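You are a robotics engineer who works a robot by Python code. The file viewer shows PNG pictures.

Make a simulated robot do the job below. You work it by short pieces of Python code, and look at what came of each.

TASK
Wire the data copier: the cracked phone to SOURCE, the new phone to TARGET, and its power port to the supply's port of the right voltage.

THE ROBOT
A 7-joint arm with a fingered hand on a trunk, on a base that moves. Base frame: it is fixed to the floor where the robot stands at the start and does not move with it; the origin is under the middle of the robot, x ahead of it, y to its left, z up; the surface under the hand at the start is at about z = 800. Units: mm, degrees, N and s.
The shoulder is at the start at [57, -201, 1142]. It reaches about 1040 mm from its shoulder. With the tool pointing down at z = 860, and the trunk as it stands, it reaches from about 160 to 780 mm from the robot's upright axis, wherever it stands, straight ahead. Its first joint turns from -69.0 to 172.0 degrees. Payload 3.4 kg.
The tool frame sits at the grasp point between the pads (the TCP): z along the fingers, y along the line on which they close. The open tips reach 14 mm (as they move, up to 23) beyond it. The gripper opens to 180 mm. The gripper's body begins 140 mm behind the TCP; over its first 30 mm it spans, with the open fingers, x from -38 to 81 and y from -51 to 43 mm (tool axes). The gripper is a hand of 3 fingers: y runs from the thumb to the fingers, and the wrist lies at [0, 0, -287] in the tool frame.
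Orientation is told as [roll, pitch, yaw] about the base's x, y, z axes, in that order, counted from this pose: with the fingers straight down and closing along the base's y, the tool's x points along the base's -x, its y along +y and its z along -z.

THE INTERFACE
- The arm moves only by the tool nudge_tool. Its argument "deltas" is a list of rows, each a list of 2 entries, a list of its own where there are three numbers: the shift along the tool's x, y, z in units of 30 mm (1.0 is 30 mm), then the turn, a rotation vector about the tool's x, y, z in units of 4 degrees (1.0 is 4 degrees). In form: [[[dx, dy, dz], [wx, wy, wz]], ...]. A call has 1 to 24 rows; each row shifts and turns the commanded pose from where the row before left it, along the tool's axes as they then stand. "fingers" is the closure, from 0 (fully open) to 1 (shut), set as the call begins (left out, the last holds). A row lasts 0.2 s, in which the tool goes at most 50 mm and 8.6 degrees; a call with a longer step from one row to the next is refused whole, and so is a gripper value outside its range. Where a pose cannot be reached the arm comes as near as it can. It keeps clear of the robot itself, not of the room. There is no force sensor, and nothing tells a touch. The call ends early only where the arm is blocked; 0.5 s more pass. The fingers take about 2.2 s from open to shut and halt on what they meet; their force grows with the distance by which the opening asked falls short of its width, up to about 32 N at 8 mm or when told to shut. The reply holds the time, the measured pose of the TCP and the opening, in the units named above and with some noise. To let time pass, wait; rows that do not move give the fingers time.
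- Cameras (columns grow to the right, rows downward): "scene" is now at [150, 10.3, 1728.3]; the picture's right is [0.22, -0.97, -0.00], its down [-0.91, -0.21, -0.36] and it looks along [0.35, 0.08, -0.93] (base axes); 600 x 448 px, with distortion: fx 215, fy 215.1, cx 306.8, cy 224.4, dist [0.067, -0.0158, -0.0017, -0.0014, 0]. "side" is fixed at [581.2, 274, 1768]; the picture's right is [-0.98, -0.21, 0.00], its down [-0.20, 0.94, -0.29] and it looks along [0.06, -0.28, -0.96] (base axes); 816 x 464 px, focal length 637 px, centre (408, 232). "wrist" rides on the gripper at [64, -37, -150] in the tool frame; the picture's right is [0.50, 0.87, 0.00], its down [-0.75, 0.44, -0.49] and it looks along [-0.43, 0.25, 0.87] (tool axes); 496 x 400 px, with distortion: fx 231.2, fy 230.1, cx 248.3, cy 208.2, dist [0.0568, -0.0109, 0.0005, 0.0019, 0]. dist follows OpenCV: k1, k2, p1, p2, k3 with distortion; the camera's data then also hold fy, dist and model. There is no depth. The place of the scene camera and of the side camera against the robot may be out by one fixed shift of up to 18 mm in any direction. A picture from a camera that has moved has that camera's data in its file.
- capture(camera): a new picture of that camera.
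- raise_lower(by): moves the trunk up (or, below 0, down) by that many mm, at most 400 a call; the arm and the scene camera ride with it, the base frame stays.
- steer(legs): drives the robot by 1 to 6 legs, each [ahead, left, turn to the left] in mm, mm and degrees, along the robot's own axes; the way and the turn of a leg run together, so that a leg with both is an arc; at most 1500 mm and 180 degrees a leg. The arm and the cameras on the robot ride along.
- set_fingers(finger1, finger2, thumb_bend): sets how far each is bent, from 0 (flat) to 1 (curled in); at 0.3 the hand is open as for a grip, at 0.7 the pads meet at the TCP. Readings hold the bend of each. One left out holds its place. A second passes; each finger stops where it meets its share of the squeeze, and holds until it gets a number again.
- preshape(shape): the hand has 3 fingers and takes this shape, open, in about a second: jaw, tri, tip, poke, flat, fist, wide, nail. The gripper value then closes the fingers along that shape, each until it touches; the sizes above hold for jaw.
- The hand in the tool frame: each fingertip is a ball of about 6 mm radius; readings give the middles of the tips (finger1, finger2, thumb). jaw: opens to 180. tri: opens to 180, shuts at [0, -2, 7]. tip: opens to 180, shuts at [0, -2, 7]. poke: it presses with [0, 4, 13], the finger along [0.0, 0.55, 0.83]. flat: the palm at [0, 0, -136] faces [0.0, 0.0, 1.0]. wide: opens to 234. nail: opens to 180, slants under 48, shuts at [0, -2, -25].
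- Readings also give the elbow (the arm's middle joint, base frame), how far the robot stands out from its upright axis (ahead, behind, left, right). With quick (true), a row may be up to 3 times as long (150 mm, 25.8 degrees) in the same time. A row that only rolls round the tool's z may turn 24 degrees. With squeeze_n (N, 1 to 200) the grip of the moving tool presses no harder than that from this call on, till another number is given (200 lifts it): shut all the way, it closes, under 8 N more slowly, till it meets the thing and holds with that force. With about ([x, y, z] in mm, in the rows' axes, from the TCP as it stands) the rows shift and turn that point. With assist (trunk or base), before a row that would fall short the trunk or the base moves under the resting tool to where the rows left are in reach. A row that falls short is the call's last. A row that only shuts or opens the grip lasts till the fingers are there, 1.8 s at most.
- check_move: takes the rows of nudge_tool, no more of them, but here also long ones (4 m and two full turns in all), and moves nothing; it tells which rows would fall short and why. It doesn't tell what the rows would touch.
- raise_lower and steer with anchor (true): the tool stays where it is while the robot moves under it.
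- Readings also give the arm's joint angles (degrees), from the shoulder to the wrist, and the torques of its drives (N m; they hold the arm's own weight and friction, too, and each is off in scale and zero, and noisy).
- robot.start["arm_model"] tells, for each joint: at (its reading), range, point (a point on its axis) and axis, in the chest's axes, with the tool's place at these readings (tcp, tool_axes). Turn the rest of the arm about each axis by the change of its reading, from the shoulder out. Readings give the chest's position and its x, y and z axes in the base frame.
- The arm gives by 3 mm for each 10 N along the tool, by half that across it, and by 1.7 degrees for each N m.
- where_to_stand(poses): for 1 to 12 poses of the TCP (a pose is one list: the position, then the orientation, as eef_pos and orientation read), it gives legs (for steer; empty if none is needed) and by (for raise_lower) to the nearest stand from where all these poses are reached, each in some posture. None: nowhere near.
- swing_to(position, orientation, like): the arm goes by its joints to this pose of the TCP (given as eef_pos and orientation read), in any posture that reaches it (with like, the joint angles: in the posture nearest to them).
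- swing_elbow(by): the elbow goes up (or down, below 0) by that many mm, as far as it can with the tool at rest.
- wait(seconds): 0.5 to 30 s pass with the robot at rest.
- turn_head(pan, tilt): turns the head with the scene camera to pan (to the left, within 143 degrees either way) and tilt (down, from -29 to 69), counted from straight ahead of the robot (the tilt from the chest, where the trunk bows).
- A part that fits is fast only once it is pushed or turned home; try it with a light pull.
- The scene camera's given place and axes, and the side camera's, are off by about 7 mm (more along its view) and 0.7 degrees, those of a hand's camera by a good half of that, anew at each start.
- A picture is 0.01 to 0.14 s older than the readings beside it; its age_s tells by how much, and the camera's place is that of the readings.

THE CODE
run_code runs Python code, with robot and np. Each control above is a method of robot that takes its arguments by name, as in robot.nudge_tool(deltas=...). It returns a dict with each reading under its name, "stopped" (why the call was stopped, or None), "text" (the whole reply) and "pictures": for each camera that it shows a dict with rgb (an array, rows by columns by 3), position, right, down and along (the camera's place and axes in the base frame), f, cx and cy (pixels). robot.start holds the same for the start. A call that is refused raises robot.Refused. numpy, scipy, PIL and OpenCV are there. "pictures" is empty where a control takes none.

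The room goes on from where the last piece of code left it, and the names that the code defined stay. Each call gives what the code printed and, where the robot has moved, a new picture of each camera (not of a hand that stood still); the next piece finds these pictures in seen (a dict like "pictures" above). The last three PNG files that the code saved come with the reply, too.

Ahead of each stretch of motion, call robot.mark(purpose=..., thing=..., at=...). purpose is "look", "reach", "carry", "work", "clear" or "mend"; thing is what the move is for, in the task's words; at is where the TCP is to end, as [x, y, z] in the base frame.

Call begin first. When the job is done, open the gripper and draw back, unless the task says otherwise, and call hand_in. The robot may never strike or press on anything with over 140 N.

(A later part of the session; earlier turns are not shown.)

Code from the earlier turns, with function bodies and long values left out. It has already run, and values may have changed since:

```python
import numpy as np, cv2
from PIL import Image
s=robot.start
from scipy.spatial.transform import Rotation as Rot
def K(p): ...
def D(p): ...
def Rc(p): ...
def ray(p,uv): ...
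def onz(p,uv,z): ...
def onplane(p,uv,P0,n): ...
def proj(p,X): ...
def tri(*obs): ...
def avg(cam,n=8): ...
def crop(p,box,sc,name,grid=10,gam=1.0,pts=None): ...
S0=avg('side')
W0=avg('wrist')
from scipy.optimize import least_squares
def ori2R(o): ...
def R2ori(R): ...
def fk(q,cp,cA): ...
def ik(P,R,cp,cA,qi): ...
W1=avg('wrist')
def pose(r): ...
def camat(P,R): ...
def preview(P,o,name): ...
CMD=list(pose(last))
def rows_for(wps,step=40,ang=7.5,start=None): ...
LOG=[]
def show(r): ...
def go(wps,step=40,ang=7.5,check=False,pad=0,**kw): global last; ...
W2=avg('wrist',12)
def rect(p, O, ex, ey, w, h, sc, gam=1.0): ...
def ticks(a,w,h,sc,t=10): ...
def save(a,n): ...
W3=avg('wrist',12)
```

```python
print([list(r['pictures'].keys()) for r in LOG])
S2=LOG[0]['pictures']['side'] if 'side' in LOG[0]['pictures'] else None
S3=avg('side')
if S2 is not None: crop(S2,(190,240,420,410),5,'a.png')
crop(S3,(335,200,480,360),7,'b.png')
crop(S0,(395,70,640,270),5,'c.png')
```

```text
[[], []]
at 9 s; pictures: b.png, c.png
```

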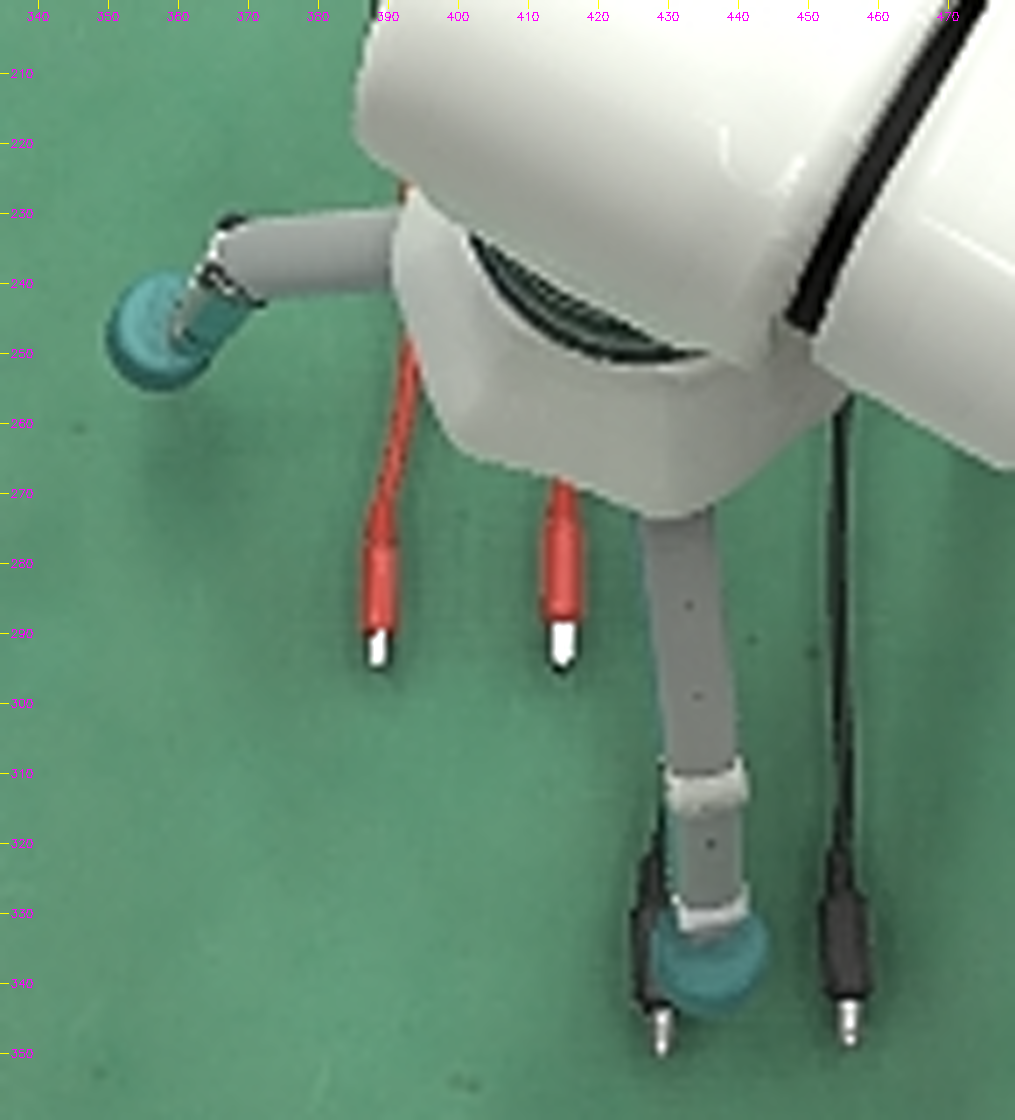

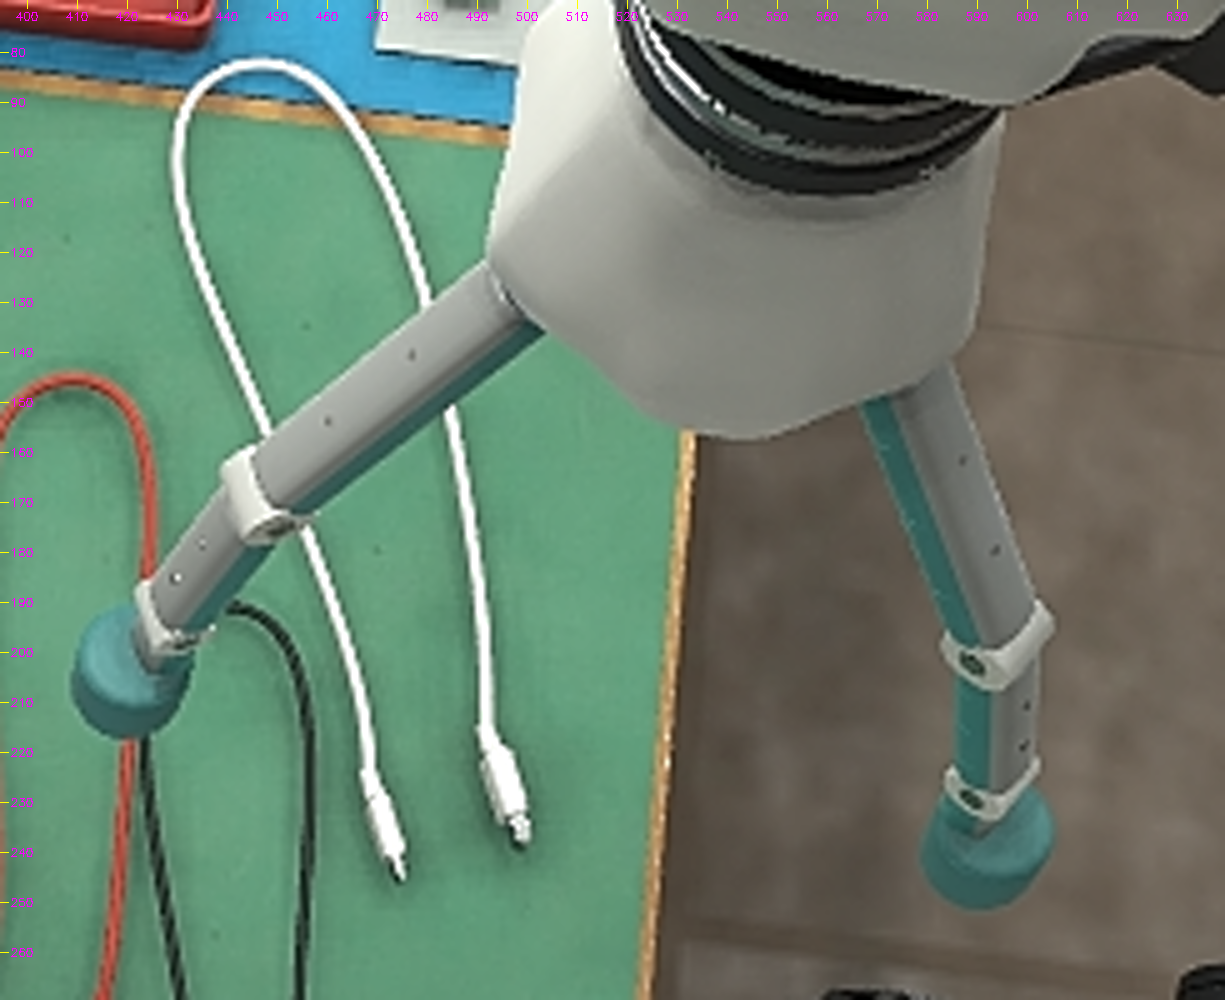

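```python
robot.mark(purpose='reach',thing='the cable for the cracked phone',at=[605,60,850])
r=robot.set_fingers(finger1=0.62,finger2=0.0,thumb_bend=0.62); last=r; print(r['text'])
W4=avg('wrist',8); S4=avg('side',4)
crop(W4,(150,100,350,300),6,'a.png')
crop(S4,(335,200,500,420),5,'b.png')
```

```text
clock: 10.4
eef_pos: [603.5, 58.4, 851.7]
orientation: [0.0, -0.2, 83.1]
grip_width: 28.4
shape: fingers
bend: [0.62, 0.0, 0.62]
fingertips: [[21.4, 13.6, 7.6], [-120.2, 68.8, -14.9], [0.1, -24.5, 6.2]]
joint angles: [113.0, 51.1, -109.3, 124.4, 94.5, -78.9, -101.9]
joint torques: [17.46, -3.05, 11.13, -1.48, -0.73, 0.02, -0.25]
elbow: [396.1, -235.7, 1209.8]
trunk travel left (down, up): [-250.0, 292.0]
robot x, y, heading: [81.9, 243.4, -0.2]
stands out: [599.0, 277.0, 264.0, 563.0]
chest position: [120.2, 240.4, 1146.0]
chest axes: [[0.9923, 0.0004, -0.1241], [0.0002, 1.0, 0.0044], [0.1241, -0.0044, 0.9923]]
head pan, tilt: [13.0, 68.7]
at 10 s; pictures: scene, wrist, side, a.png, b.png
```

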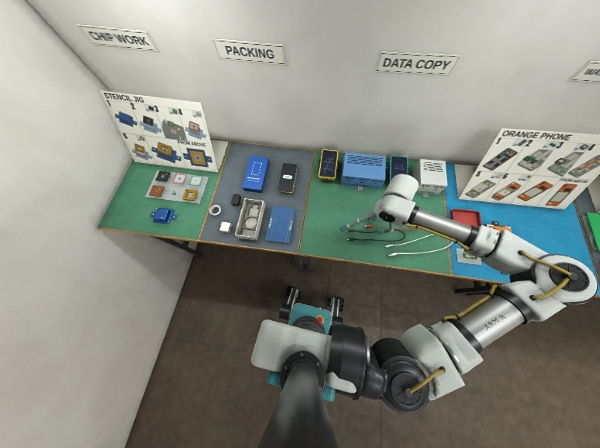

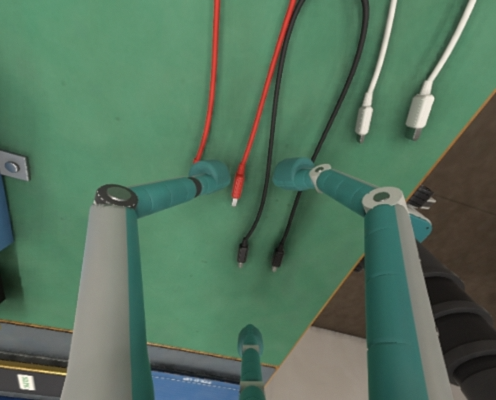

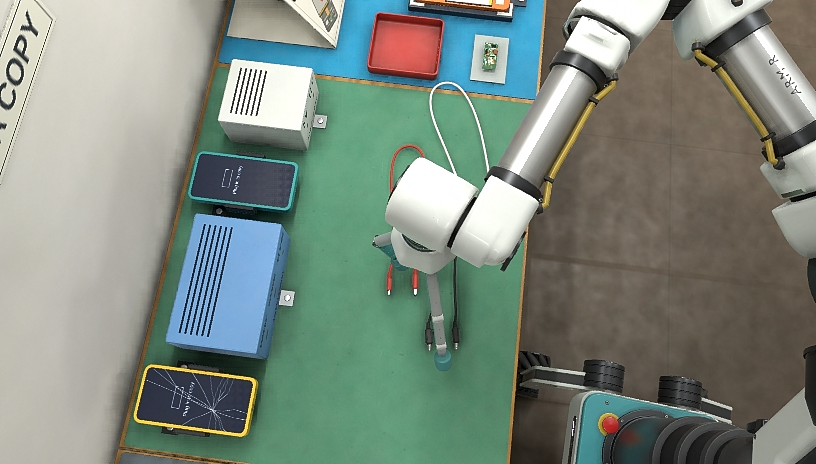

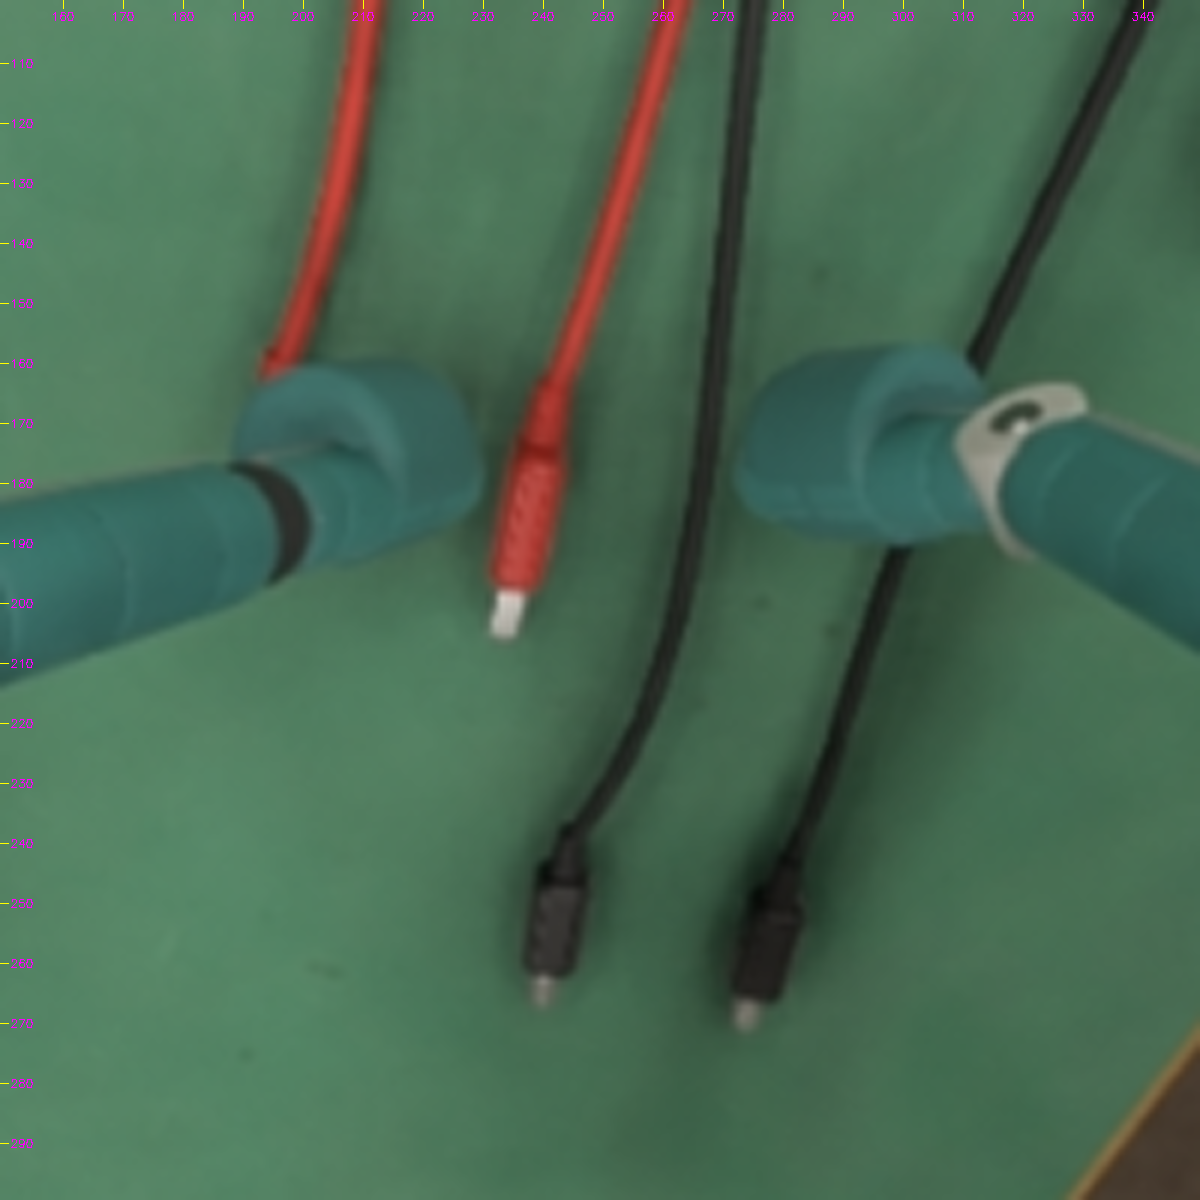

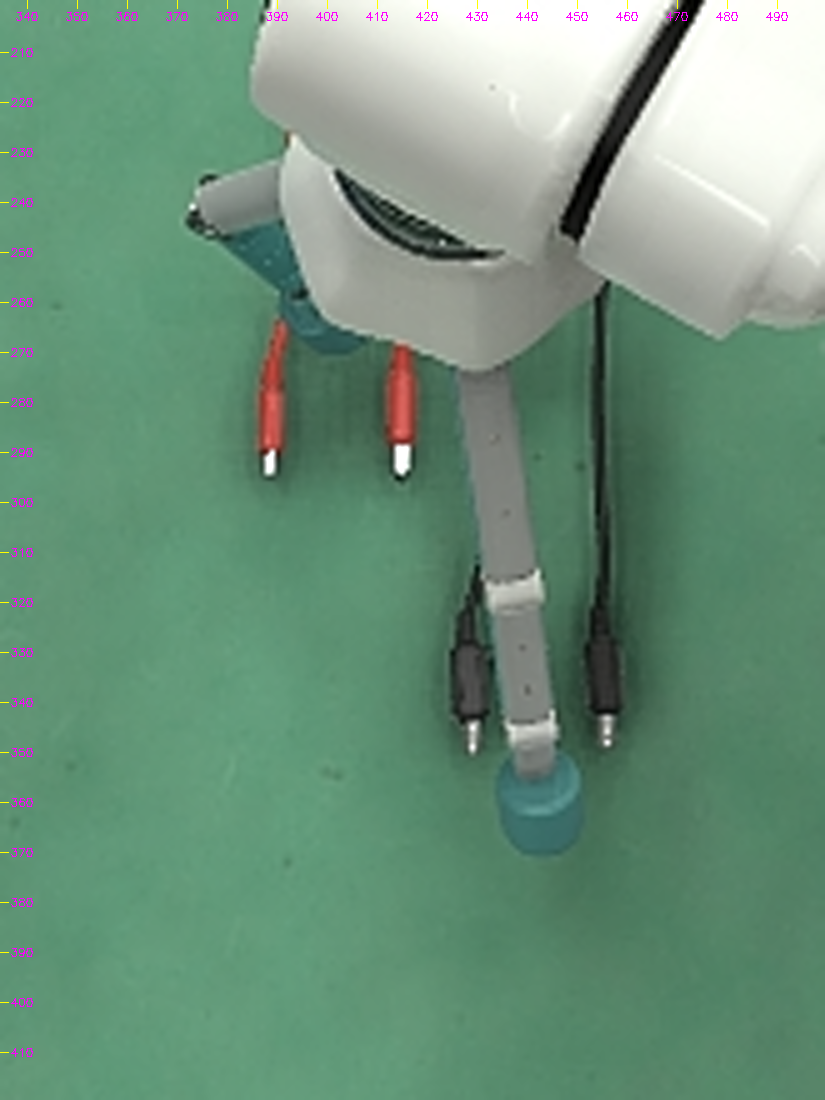

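```python
TC=camat(np.zeros(3),np.eye(3))
def overlay(p,box,sc,name,balls=(),lines=(),cam=None,gam=.8,grid=5):
    crop(p,box,sc,name,grid=grid,gam=gam); a=np.array(Image.open(name)); cam=cam or p
    T=lambda u:(int((u[0]-box[0]+.5)*sc*16),int((u[1]-box[1]+.5)*sc*16))
    for X,r in balls:
        X=np.array(X,float); d=X-cam['position']; d/=np.linalg.norm(d); e1=np.cross(d,cam['right']); e1/=np.linalg.norm(e1); e2=np.cross(d,e1)
        t=np.linspace(0,6.283,40); U=proj(cam,X+r*(np.cos(t)[:,None]*e1+np.sin(t)[:,None]*e2))
        cv2.polylines(a,[np.array([T(u) for u in U])],True,(255,0,255),1,cv2.LINE_AA,4)
    for L in lines:
        cv2.polylines(a,[np.array([T(u) for u in proj(cam,L)])],False,(255,255,0),1,cv2.LINE_AA,4)
    save(a,name)
overlay(W4,(180,145,330,205),8,'a.png',[(t,6) for t in last['fingertips']],cam=TC)
overlay(W3,(225,265,275,325),10,'b.png',[(t,6) for t in s['fingertips']],cam=TC)
overlay(W4,(225,315,275,375),10,'c.png',[(t,6) for t in last['fingertips']],cam=TC)
save(np.hstack([np.array(Image.open('b.png')),np.array(Image.open('c.png'))]),'b.png')
crop(W4,(345,80,445,150),12,'c.png',grid=5,gam=1.0)
```

```text
at 10 s; pictures: a.png, b.png, c.png
```

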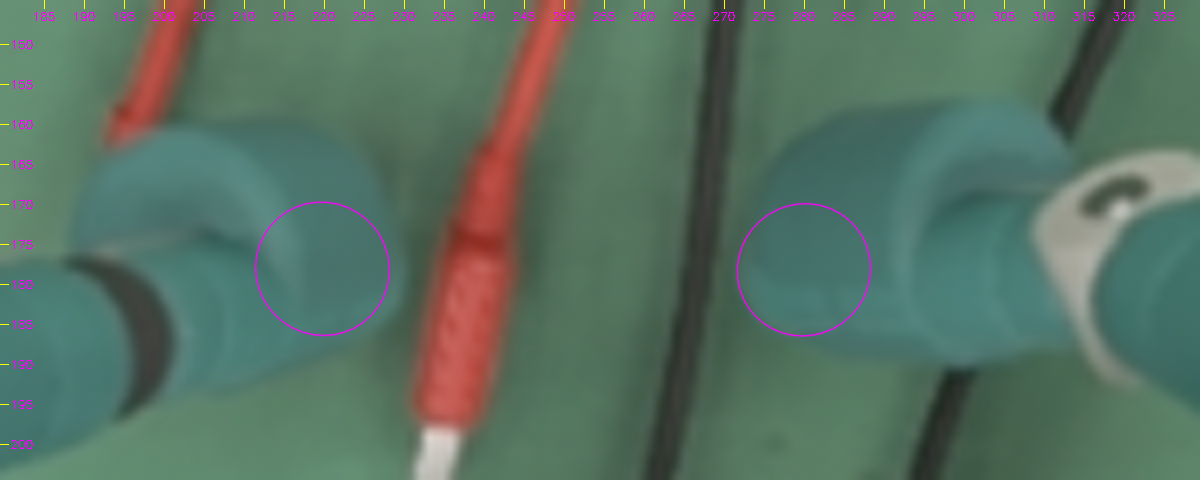

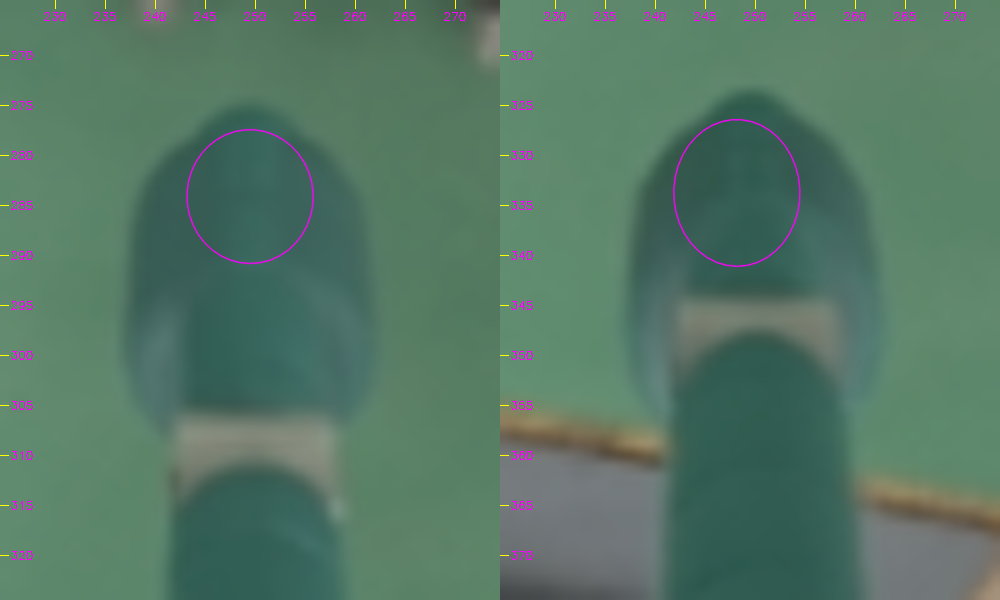

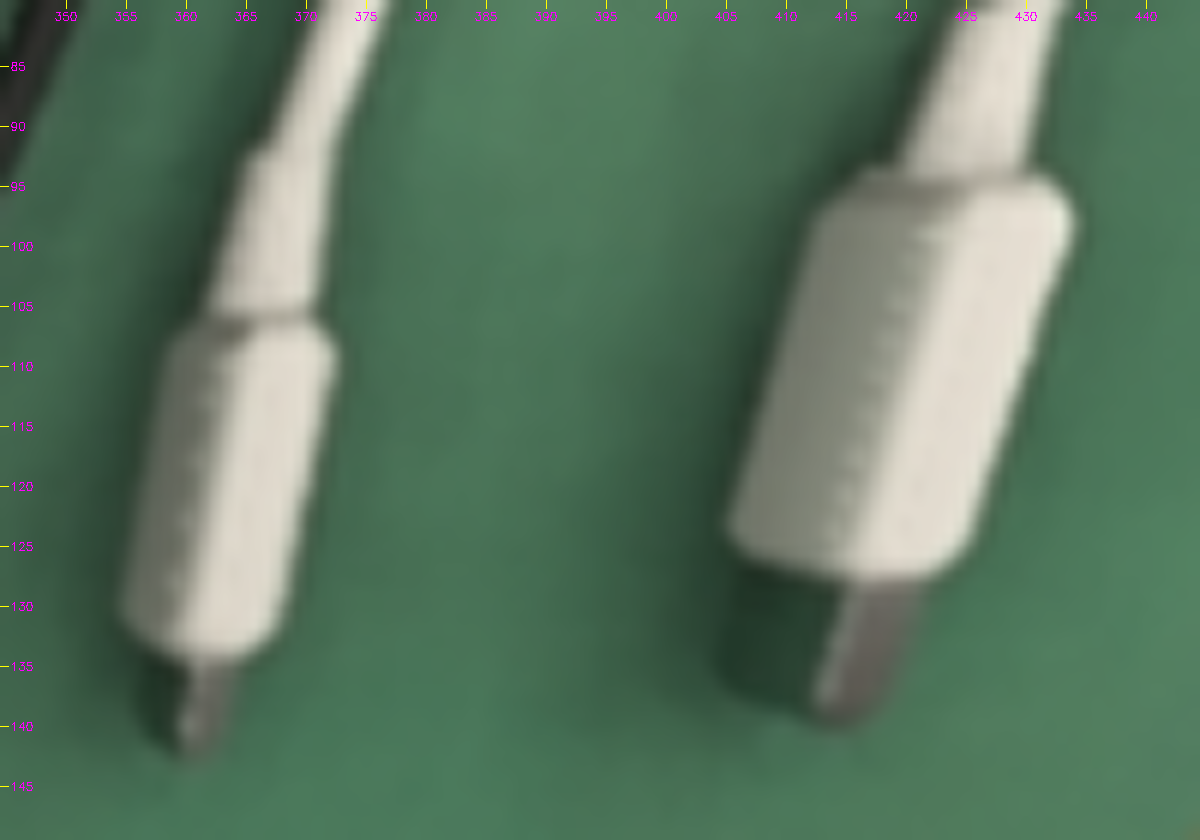

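```python
def multi(items,name,half=16,sc=12,cols=3,gam=.8):
    tiles=[]
    for p,(u,v),lab in items:
        x0=int(max(0,round(u)-half));y0=int(max(0,round(v)-half)); crop(p,(x0,y0,x0+2*half,y0+2*half),sc,'t.png',grid=5,gam=gam)
        a=np.array(Image.open('t.png')); t=np.zeros((2*half*sc,2*half*sc,3),np.uint8); t[:a.shape[0],:a.shape[1]]=a
        cv2.putText(t,lab,(40,t.shape[0]-8),0,.6,(255,255,0),1); tiles.append(t)
    while len(tiles)%cols: tiles.append(np.zeros_like(tiles[0]))
    save(np.vstack([np.hstack(tiles[i:i+cols]) for i in range(0,len(tiles),cols)]),name)
    import os; os.remove('t.png')
multi([(W0,(235,237),'W0'),(W1,(157,169),'W1'),(W2,(218,71),'W2'),(W3,(16,166),'W3'),(S0,(287,297),'S0'),(W1,(177,186),'W1 ports')],'a.png',half=20,sc=10)
multi([(W1,(157,93),'W1 rS'),(W1,(160,68),'W1 rL'),(W1,(206,73),'W1 b1'),(W1,(210,48),'W1 b2'),(W1,(220,207),'W1 Y'),(W0,(288,270),'W0 Y')],'b.png')
```

```text
at 10 s; pictures: a.png, b.png
```

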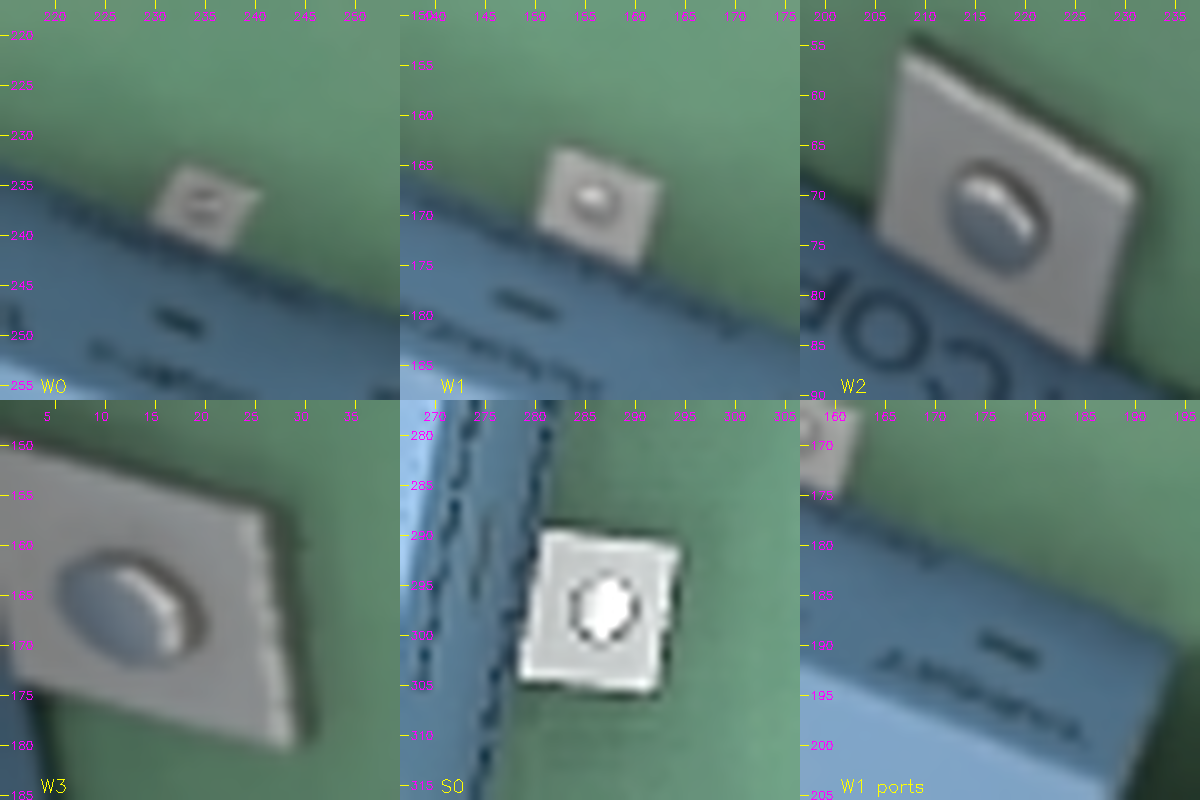

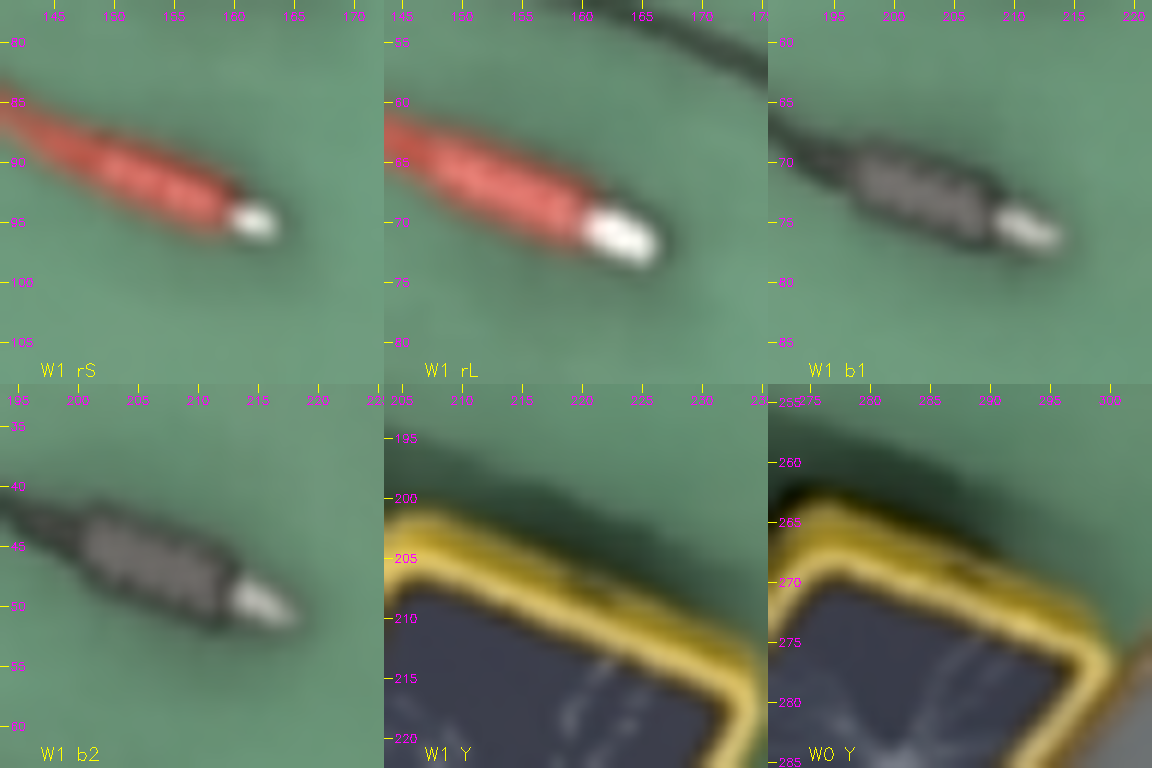

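```python
VIEWS={'W0':W0,'W1':W1,'W2':W2,'W3':W3,'W4':W4,'S':S0}
OBS={
'tabR':{'W0':(232.8,232.9),'W1':(152,163.2),'W2':(207.7,56.3),'W3':(25,156.8),'S':(294.3,291)},
'tabL':{'W0':(240.8,235.9),'W1':(162.8,166.8),'W2':(230.8,70.2),'W3':(28,180),'S':(292.2,305.8)},
'tabLb':{'W0':(237,241.7),'W1':(160.1,175.2),'W2':(226.8,86.8),'W3':(1.5,173.3),'S':(278.3,304.4)},
'tabRb':{'W0':(229.3,238.3),'W1':(149.8,171.1),'W2':(204.7,74.2),'S':(280.6,289.4)},
'M':{'W0':(232.5,248.7),'W1':(149,178.9),'W2':(200.9,107.9),'S':(274.6,292.3)},
'L':{'W0':(254.2,256.8),'W1':(177.4,190.3),'W2':(258.1,138.9),'S':(266.5,334)},
'P':{'W0':(210,240.6),'W2':(135.7,72),'S':(282.5,252)},
'Y':{'W0':(288.4,268.8),'W1':(220.4,207.4),'W2':(342.5,183.7)},
'rS':{'W0':(252.6,187.8),'W1':(163.6,95.5),'W3':(192,196.6),'S':(388.3,294.7)},
'rL':{'W0':(258.4,173.0),'W1':(166,72.2),'W3':(233.4,205.7),'S':(414.8,294.7)},
'b1':{'W0':(294.8,174.3),'W1':(214,76.6),'W3':(239.8,266.8),'S':(429.0,350.2)},
'b2':{'W0':(302.3,158.0),'W1':(218.3,51.2),'W3':(273.4,271),'S':(456.0,348.8)},
'wS':{'W0':(237.0,119.0),'W4':(360.7,142.6),'S':(475.2,245.5)},
'wL':{'W0':(238.2,97.0),'W4':(414.2,140),'S':(499.3,238.0)},
'sA':{'W4':(203.5,261.3),'S':(400.5,354.3)},'sB':{'W4':(276.3,199.7),'S':(442,291)},'sC':{'W4':(288.3,204.6),'S':(450.5,293)},'sD':{'W4':(286.3,145),'S':(437.5,256.5)},
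}
def adj(p,dt,dr,dw=None):
    # dt, dr in camera axes
    R=Rc(p); q=dict(p); M=Rot.from_rotvec(np.radians(dr)).as_matrix()@R
    q['position']=np.array(p['position'])+R.T@dt
    if dw is not None:
        G=Rot.from_rotvec(np.radians(dw[3:6])).as_matrix(); c=np.array([100,240,800.]); q['position']=c+G@(q['position']-c)+dw[:3]; M=M@G.T
    q['right'],q['down'],q['along']=M; return q
TIPOBS=[([0.1,-24.5,6.2],(221.3,176.6)),([21.4,13.6,7.6],(281.0,176.8)),([-82.9,48.7,6.5],(249.4,281.8)),([-120.2,68.8,-14.9],(249.6,331.4))]
def BA(verbose=True):
    global XW,XS,PTS,VADJ
    names=list(OBS); vn=[v for v in VIEWS if v!='S']
    X0=np.array([tri(*[(VIEWS[v],u) for v,u in OBS[n].items()])[0] for n in names])
    def cams(x):
        c={'S':adj(S0,x[6:9],x[9:12])}
        for i,v in enumerate(vn): c[v]=adj(VIEWS[v],x[:3],x[3:6],x[12+6*i:18+6*i])
        return c
    nv=12+6*len(vn)
    def f(x):
        c=cams(x); X=x[nv:].reshape(-1,3); res=[]
        for v in c:
            idx=[i for i,n in enumerate(names) if v in OBS[n]]
            if idx: res.append(((proj(c[v],X[idx]).reshape(-1,2)-np.array([OBS[names[i]][v] for i in idx]))/.35).ravel())
        t=adj(TC,x[:3],x[3:6])
        res.append(((proj(t,[a for a,b in TIPOBS])-np.array([b for a,b in TIPOBS]))/.8).ravel())
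        res+= [x[:3]/3,x[3:6]/.35,x[6:9]/12,x[9:12]/.6]
        for i,v in enumerate(vn): res.append(x[12+6*i:18+6*i]/(np.array([3,3,.5,.05,.05,.3]) if v=='W0' else np.array([.4,.4,.4,.04,.04,.04])))
        return np.concatenate(res)
    r=least_squares(f,np.r_[np.zeros(nv),X0.ravel()],loss='soft_l1',f_scale=2); x=r.x
    cov=np.linalg.inv(r.jac.T@r.jac); sd=np.sqrt(np.diag(cov))
    XW=x[:6];XS=x[6:12];PTS={n:x[nv+3*i:nv+3*i+3] for i,n in enumerate(names)}; VADJ=cams(x)
    if verbose:
        print('wrist',XW.round(2),sd[:6].round(2),'side',XS.round(2),'cost',r.cost,len(r.fun))
        for i,v in enumerate(vn): print(v,x[12+6*i:18+6*i].round(2))
        for i,n in enumerate(names): print(n,PTS[n].round(1),sd[nv+3*i:nv+3*i+3].round(1),{v:tuple(map(float,(proj(VADJ[v],PTS[n])-u).round(1))) for v,u in OBS[n].items()})
BA()
```

```text
wrist [-2.65  2.25 -6.67 -0.44 -0.34  0.12] [0.61 0.77 0.66 0.13 0.13 0.14] side [ 1.38  1.83  2.23 -0.   -0.11  0.09] cost 28.176990892294427 176
W0 [ 2.22  2.33  0.35  0.   -0.05 -0.04]
W1 [-0.22 -0.   -0.07  0.    0.01  0.  ]
W2 [-0.2  -0.42 -0.27  0.    0.03 -0.05]
W3 [ 0.23  0.28  0.16 -0.   -0.01  0.03]
W4 [ 0.16  0.07 -0.03  0.    0.    0.01]
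tabR [786.9 122.2 805.1] [0.8 0.6 1.3] {'W0': (-0.2, 0.1), 'W1': (0.3, -0.3), 'W2': (-0.1, 0.0), 'W3': (-0.1, -0.1), 'S': (0.1, 0.2)}
tabL [784.8 145.  805.4] [0.8 0.6 1.3] {'W0': (-0.3, 0.1), 'W1': (-0.3, 0.3), 'W2': (-0.2, -0.1), 'W3': (0.2, 0.2), 'S': (-0.3, 0.2)}
tabLb [805.7 147.1 805. ] [0.9 0.6 1.3] {'W0': (0.4, -0.0), 'W1': (0.2, -0.1), 'W2': (-0.1, -0.1), 'W3': (-0.1, -0.0), 'S': (-0.0, 0.1)}
tabRb [808.5 123.4 804.4] [1.  0.6 1.4] {'W0': (-0.1, 0.4), 'W1': (-0.0, -0.1), 'W2': (0.2, -0.0), 'S': (0.1, -0.2)}
M [807.3 135.3 841. ] [1.  0.6 1.2] {'W0': (0.1, 0.1), 'W1': (0.2, 0.2), 'W2': (-0.1, -0.1), 'S': (0.0, -0.1)}
L [802.4 197.  841. ] [1.  0.7 1.2] {'W0': (-0.1, 0.1), 'W1': (0.0, 0.1), 'W2': (-0.0, -0.0), 'S': (0.1, 0.1)}
P [811.8  73.5 841.3] [1.  0.7 1.3] {'W0': (-0.0, -0.1), 'W2': (0.1, 0.1), 'S': (0.1, -0.2)}
Y [792.1 297.7 842.9] [1.4 1.1 1.4] {'W0': (-0.2, 0.5), 'W1': (-0.1, -0.2), 'W2': (0.1, -0.1)}
rS [644.8  99.1 811.5] [0.5 0.6 1.3] {'W0': (-0.0, -0.1), 'W1': (-0.1, 0.0), 'W3': (-0.1, 0.0), 'S': (0.1, 0.1)}
rL [605.6  91.1 814.6] [0.5 0.6 1.3] {'W0': (0.0, -0.1), 'W1': (0.1, -0.1), 'W3': (-0.0, 0.0), 'S': (-0.1, -0.1)}
b1 [568.1 167.3 807.4] [0.6 0.8 1.1] {'W0': (0.5, -0.2), 'W1': (-0.2, -0.1), 'W3': (-0.2, -0.0), 'S': (-0.0, -0.1)}
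b2 [529.5 157.4 807.9] [0.6 0.8 1.1] {'W0': (-0.2, -0.2), 'W1': (-0.0, -0.1), 'W3': (0.0, 0.1), 'S': (-0.3, 0.1)}
wS [529.9  -5.1 810.8] [0.8 0.7 1.5] {'W0': (0.4, -0.2), 'W4': (-0.0, 0.0), 'S': (-0.2, -0.3)}
wL [495.  -22.9 815.3] [0.9 0.8 1.3] {'W0': (-0.2, 0.2), 'W4': (-0.0, -0.0), 'S': (0.2, 0.1)}
sA [608.3 181.3 800.6] [0.6 0.8 1.2] {'W4': (-0.1, -0.0), 'S': (0.1, 0.0)}
sB [566.3  74.4 800.7] [0.6 0.7 1.5] {'W4': (0.1, -0.0), 'S': (-0.1, 0.0)}
sC [552.7  74.6 800.7] [0.7 0.7 1.4] {'W4': (-0.0, 0.0), 'S': (0.0, -0.0)}
sD [583.2  22.  801.2] [0.7 0.7 1.8] {'W4': (-0.1, 0.0), 'S': (0.2, -0.1)}
at 10 s; pictures: none, as the robot has not moved
```

```python
def cal(p): return adj(p,XW[:3],XW[3:6])
def cals(p): return adj(p,XS[:3],XS[3:6])
def top(p,c,z,hd=0,w=70,h=70,sc=8,gam=.8):
    a=np.radians(hd); f=np.array([np.cos(a),np.sin(a),0]); l=np.array([-np.sin(a),np.cos(a),0])
    return ticks(rect(p,[c[0],c[1],z],-l,f,w,h,sc,gam),w,h,sc,5)
A=[top(cal(W3),(647,80),812.5,100,50,70,10),top(cal(W3),(607,72),816,96,50,70,10)]
B=[top(cals(S0),(647,80),812.5,100,50,70,10),top(cals(S0),(607,72),816,96,50,70,10)]
save(np.hstack(A),'a.png'); save(np.hstack(B),'b.png')
save(np.hstack([top(cal(W4),(535,-22),812.5,115,50,70,10,1),top(cal(W4),(501,-42),816,115,50,70,10,1)]),'c.png')
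```

```text
at 10 s; pictures: a.png, b.png, c.png
```

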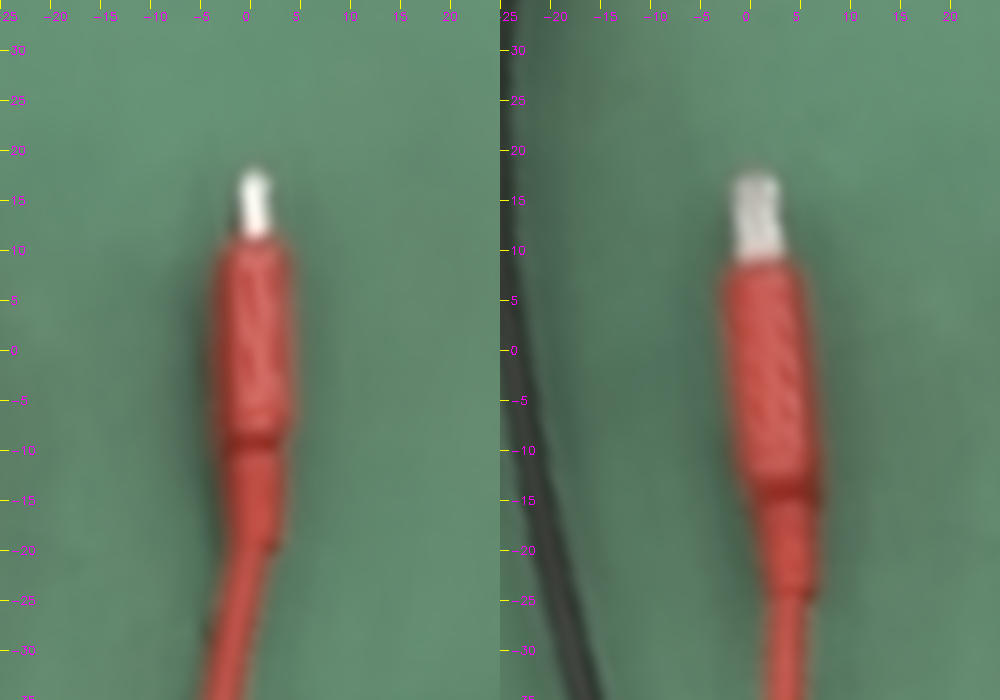

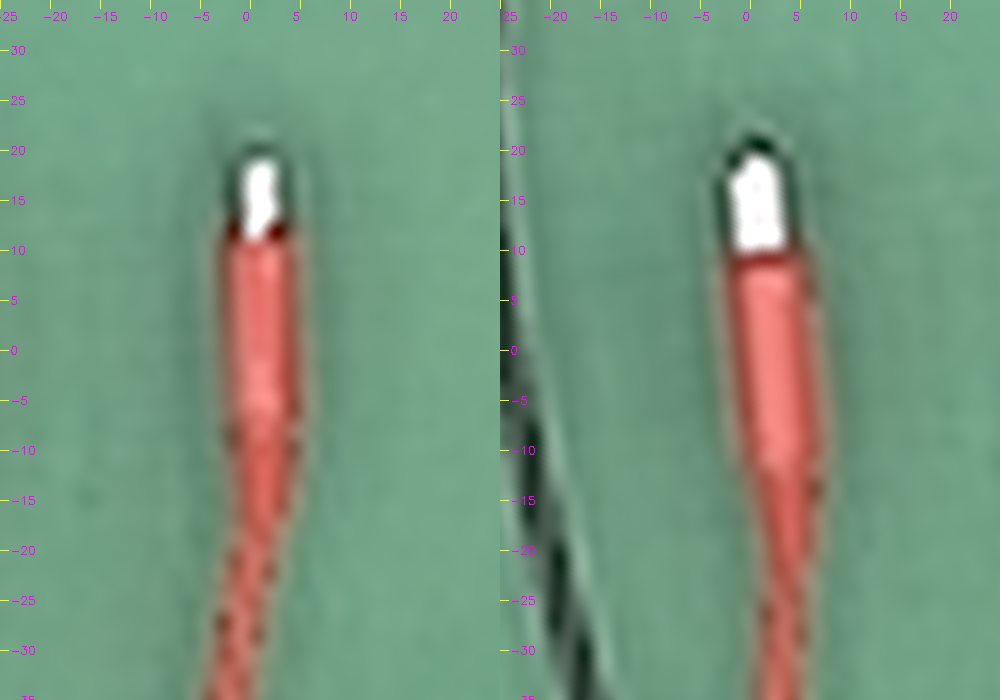

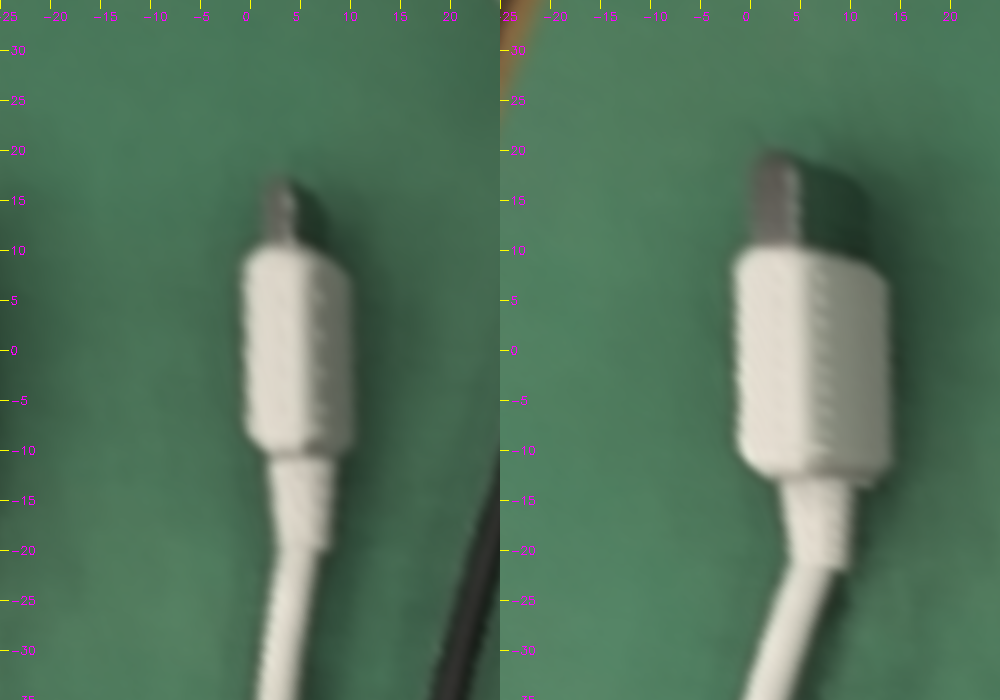

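```python
ZT=801.0
def gripaxes(tips,tilt=20):
    a,_,b=np.array(tips,float); u=(a-b)/np.linalg.norm(a-b); z0=np.array([0,0,1.])-u*u[2]; z0/=np.linalg.norm(z0); f0=np.cross(u,-z0)
    t=np.radians(tilt); f=np.cos(t)*f0+np.sin(t)*z0; d=np.cos(t)*z0-np.sin(t)*f0
    return np.array([f,u,-d]).T,(a+b)/2     # columns fwd,left,up in tool frame ; pinch point
def Rg(hd,pitch=0,roll=0): return Rot.from_euler('ZYX',[hd,-pitch,roll],degrees=True).as_matrix()   # pitch>0 nose up
def toolfor(X,hd,pitch=0,roll=0,G=None,pt=None):
    G=GA if G is None else G; pt=GP if pt is None else pt
    R=Rg(hd,pitch,roll)@G.T; return np.array(X,float)-R@pt,R
def fl(hd): a=np.radians(hd); return np.array([np.cos(a),np.sin(a),0]),np.array([-np.sin(a),np.cos(a),0])
UP=np.array([0,0,1.])
def sync(): CMD[:]=pose(last)
def tipsw(r=None):
    r=r or last; P,R=pose(r); return P+np.array(r['fingertips'])@R.T
def fingers(b1,bt=None):
    global last
    r=robot.set_fingers(finger1=b1,thumb_bend=b1 if bt is None else bt); last=r; LOG.append(r); t=np.array(r['fingertips'])
    print('bend',r['bend'],'tips',r['fingertips'],'dist',np.linalg.norm(t[0]-t[2]).round(1),'pos',r['eef_pos'],r['orientation'],r['stopped']); return r
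c=np.array([647.6,80.6,0]); hd=100; f,l=fl(hd)
robot.mark(purpose='reach',thing='red cable, phone plug',at=[648,88,820])
fingers(.645)
GA,GP=gripaxes(last['fingertips']); print(GA.round(3),GP)
sync(); X=c-2.5*l+UP*(ZT+13.5)
w=[toolfor(X+UP*25,hd),toolfor(X,hd)+(12,)]
go(w,check=True)
```

```text
bend [0.64, 0.0, 0.64] tips [[17.3, 9.8, 8.0], [-120.2, 68.8, -14.9], [0.5, -20.0, 6.3]] dist 34.3 pos [603.5, 58.3, 851.6] [0.0, -0.2, 83.1] None
[[-0.827  0.49  -0.275]
 [ 0.447  0.87   0.209]
 [ 0.342  0.05  -0.939]] [ 8.9  -5.1   7.15]
7 every row is in reach
fingertips at the last pose, as now bent (base frame): [[633.0, 79.0, 815.0], [627.0, 212.0, 886.0], [667.0, 85.0, 814.0]]
at 11 s; pictures: scene, wrist, side
```

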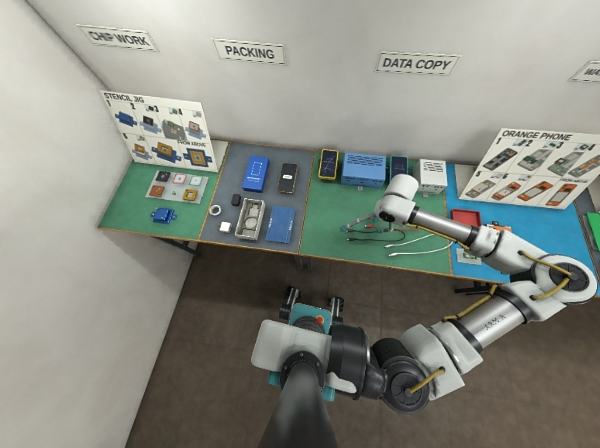

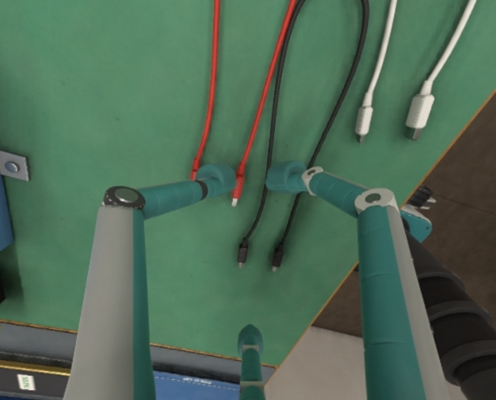

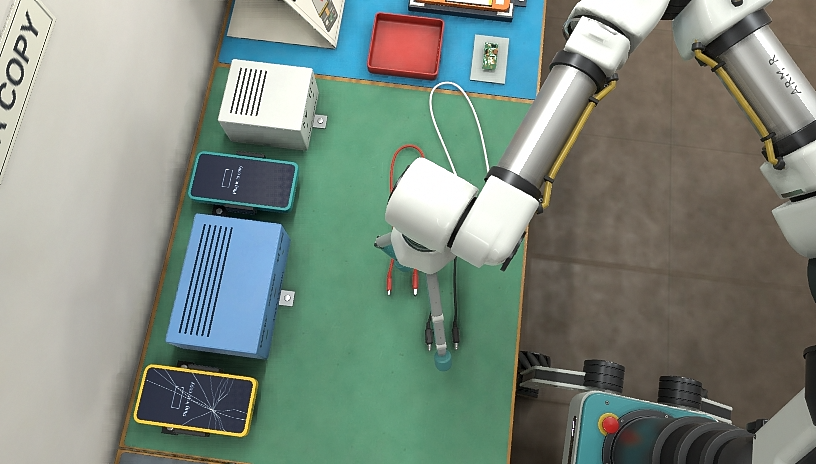

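```python
r=go(w,step=25); print(tipsw().round(1))
def look(n=8,box=(190,130,310,230),sc=10,name='a.png',lines=(),gam=.8):
    p=avg('wrist',n); q=cal(p); overlay(q,box,sc,name,[(t,6) for t in tipsw()[[0,2]]],lines,gam=gam); return p
W5=look()
```

```text
t 13.1 pos [649.3, 89.2, 823.7] ori [12.6, -15.7, 69.1] w 19.2 stop None
 tips [[17.3, 9.8, 8.0], [-120.2, 68.8, -14.9], [0.5, -20.0, 6.3]] q [105.8, 50.9, -104.7, 107.8, 109.4, -69.2, -109.3] tq [18.92, -1.81, 11.62, -0.78, -0.59, 0.25, -0.24] cmd [649.1  88.2 824.7] [ 12.5 -16.   69.3]
[[633.3  79.1 813.6]
 [628.  212.6 884.7]
 [667.1  84.9 813.4]]
at 13 s; pictures: scene, wrist, side, a.png
```

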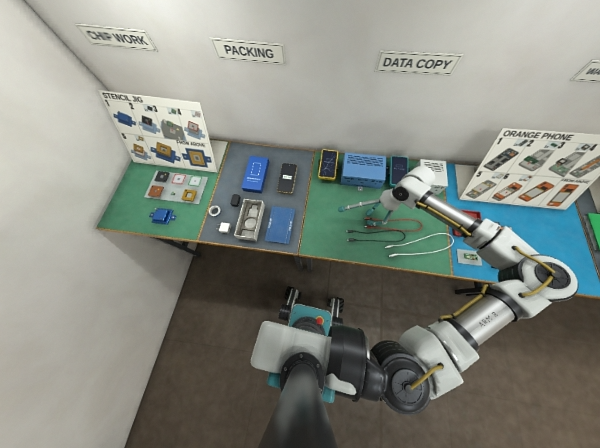

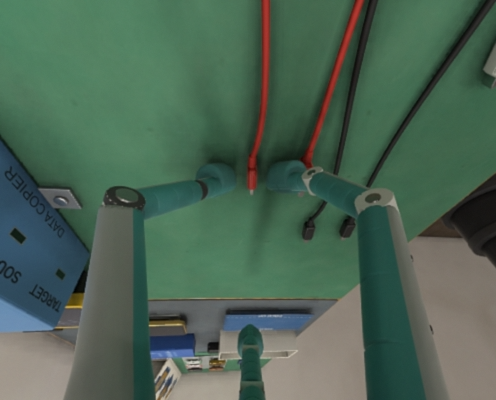

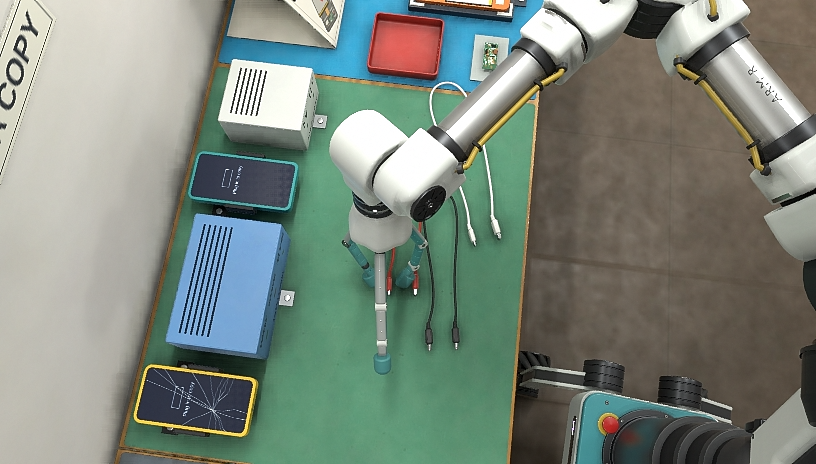

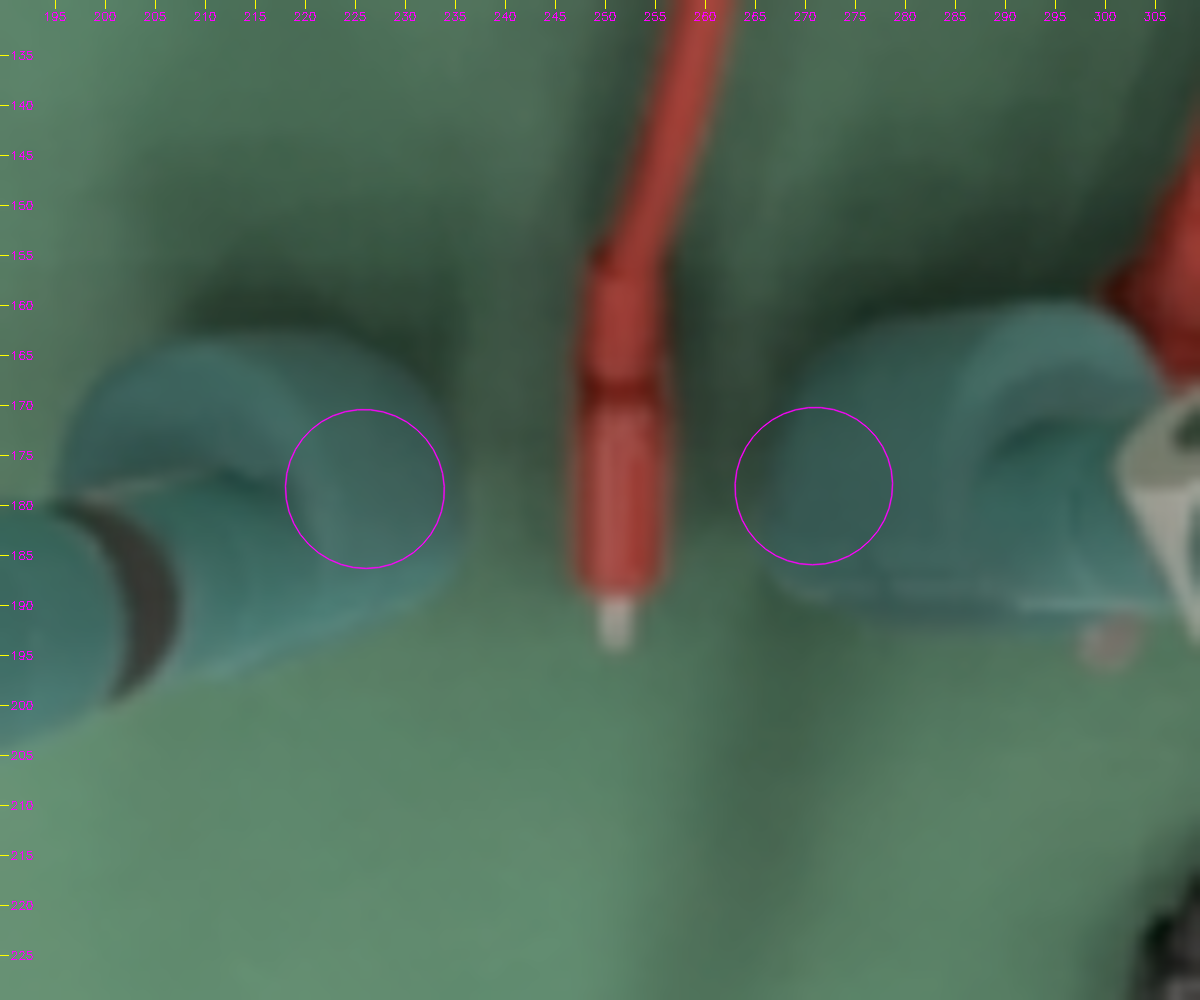

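```python
robot.mark(purpose='work',thing='red cable, phone plug: lay it flat',at=list(map(float,(CMD[0]-19*l).round())))
r=go([(CMD[0]-6*l,CMD[1],6),(CMD[0]-19*l,CMD[1],3.5)]); print(tipsw().round(1))
W6=look()
```

```text
t 14.8 pos [667.8, 91.7, 823.7] ori [12.6, -15.7, 69.1] w 17.6 stop None
 tips [[16.6, 7.8, 5.5], [-120.2, 68.8, -14.9], [0.5, -20.0, 6.3]] q [106.1, 48.4, -105.1, 103.8, 110.7, -69.4, -111.1] tq [19.72, -1.85, 11.81, -1.11, -0.6, 0.22, -0.23] cmd [667.8  91.5 824.7] [ 12.5 -16.   69.3]
[[654.2  80.8 815.7]
 [646.5 215.1 884.7]
 [685.6  87.4 813.4]]
at 17 s; pictures: scene, wrist, side, a.png
```

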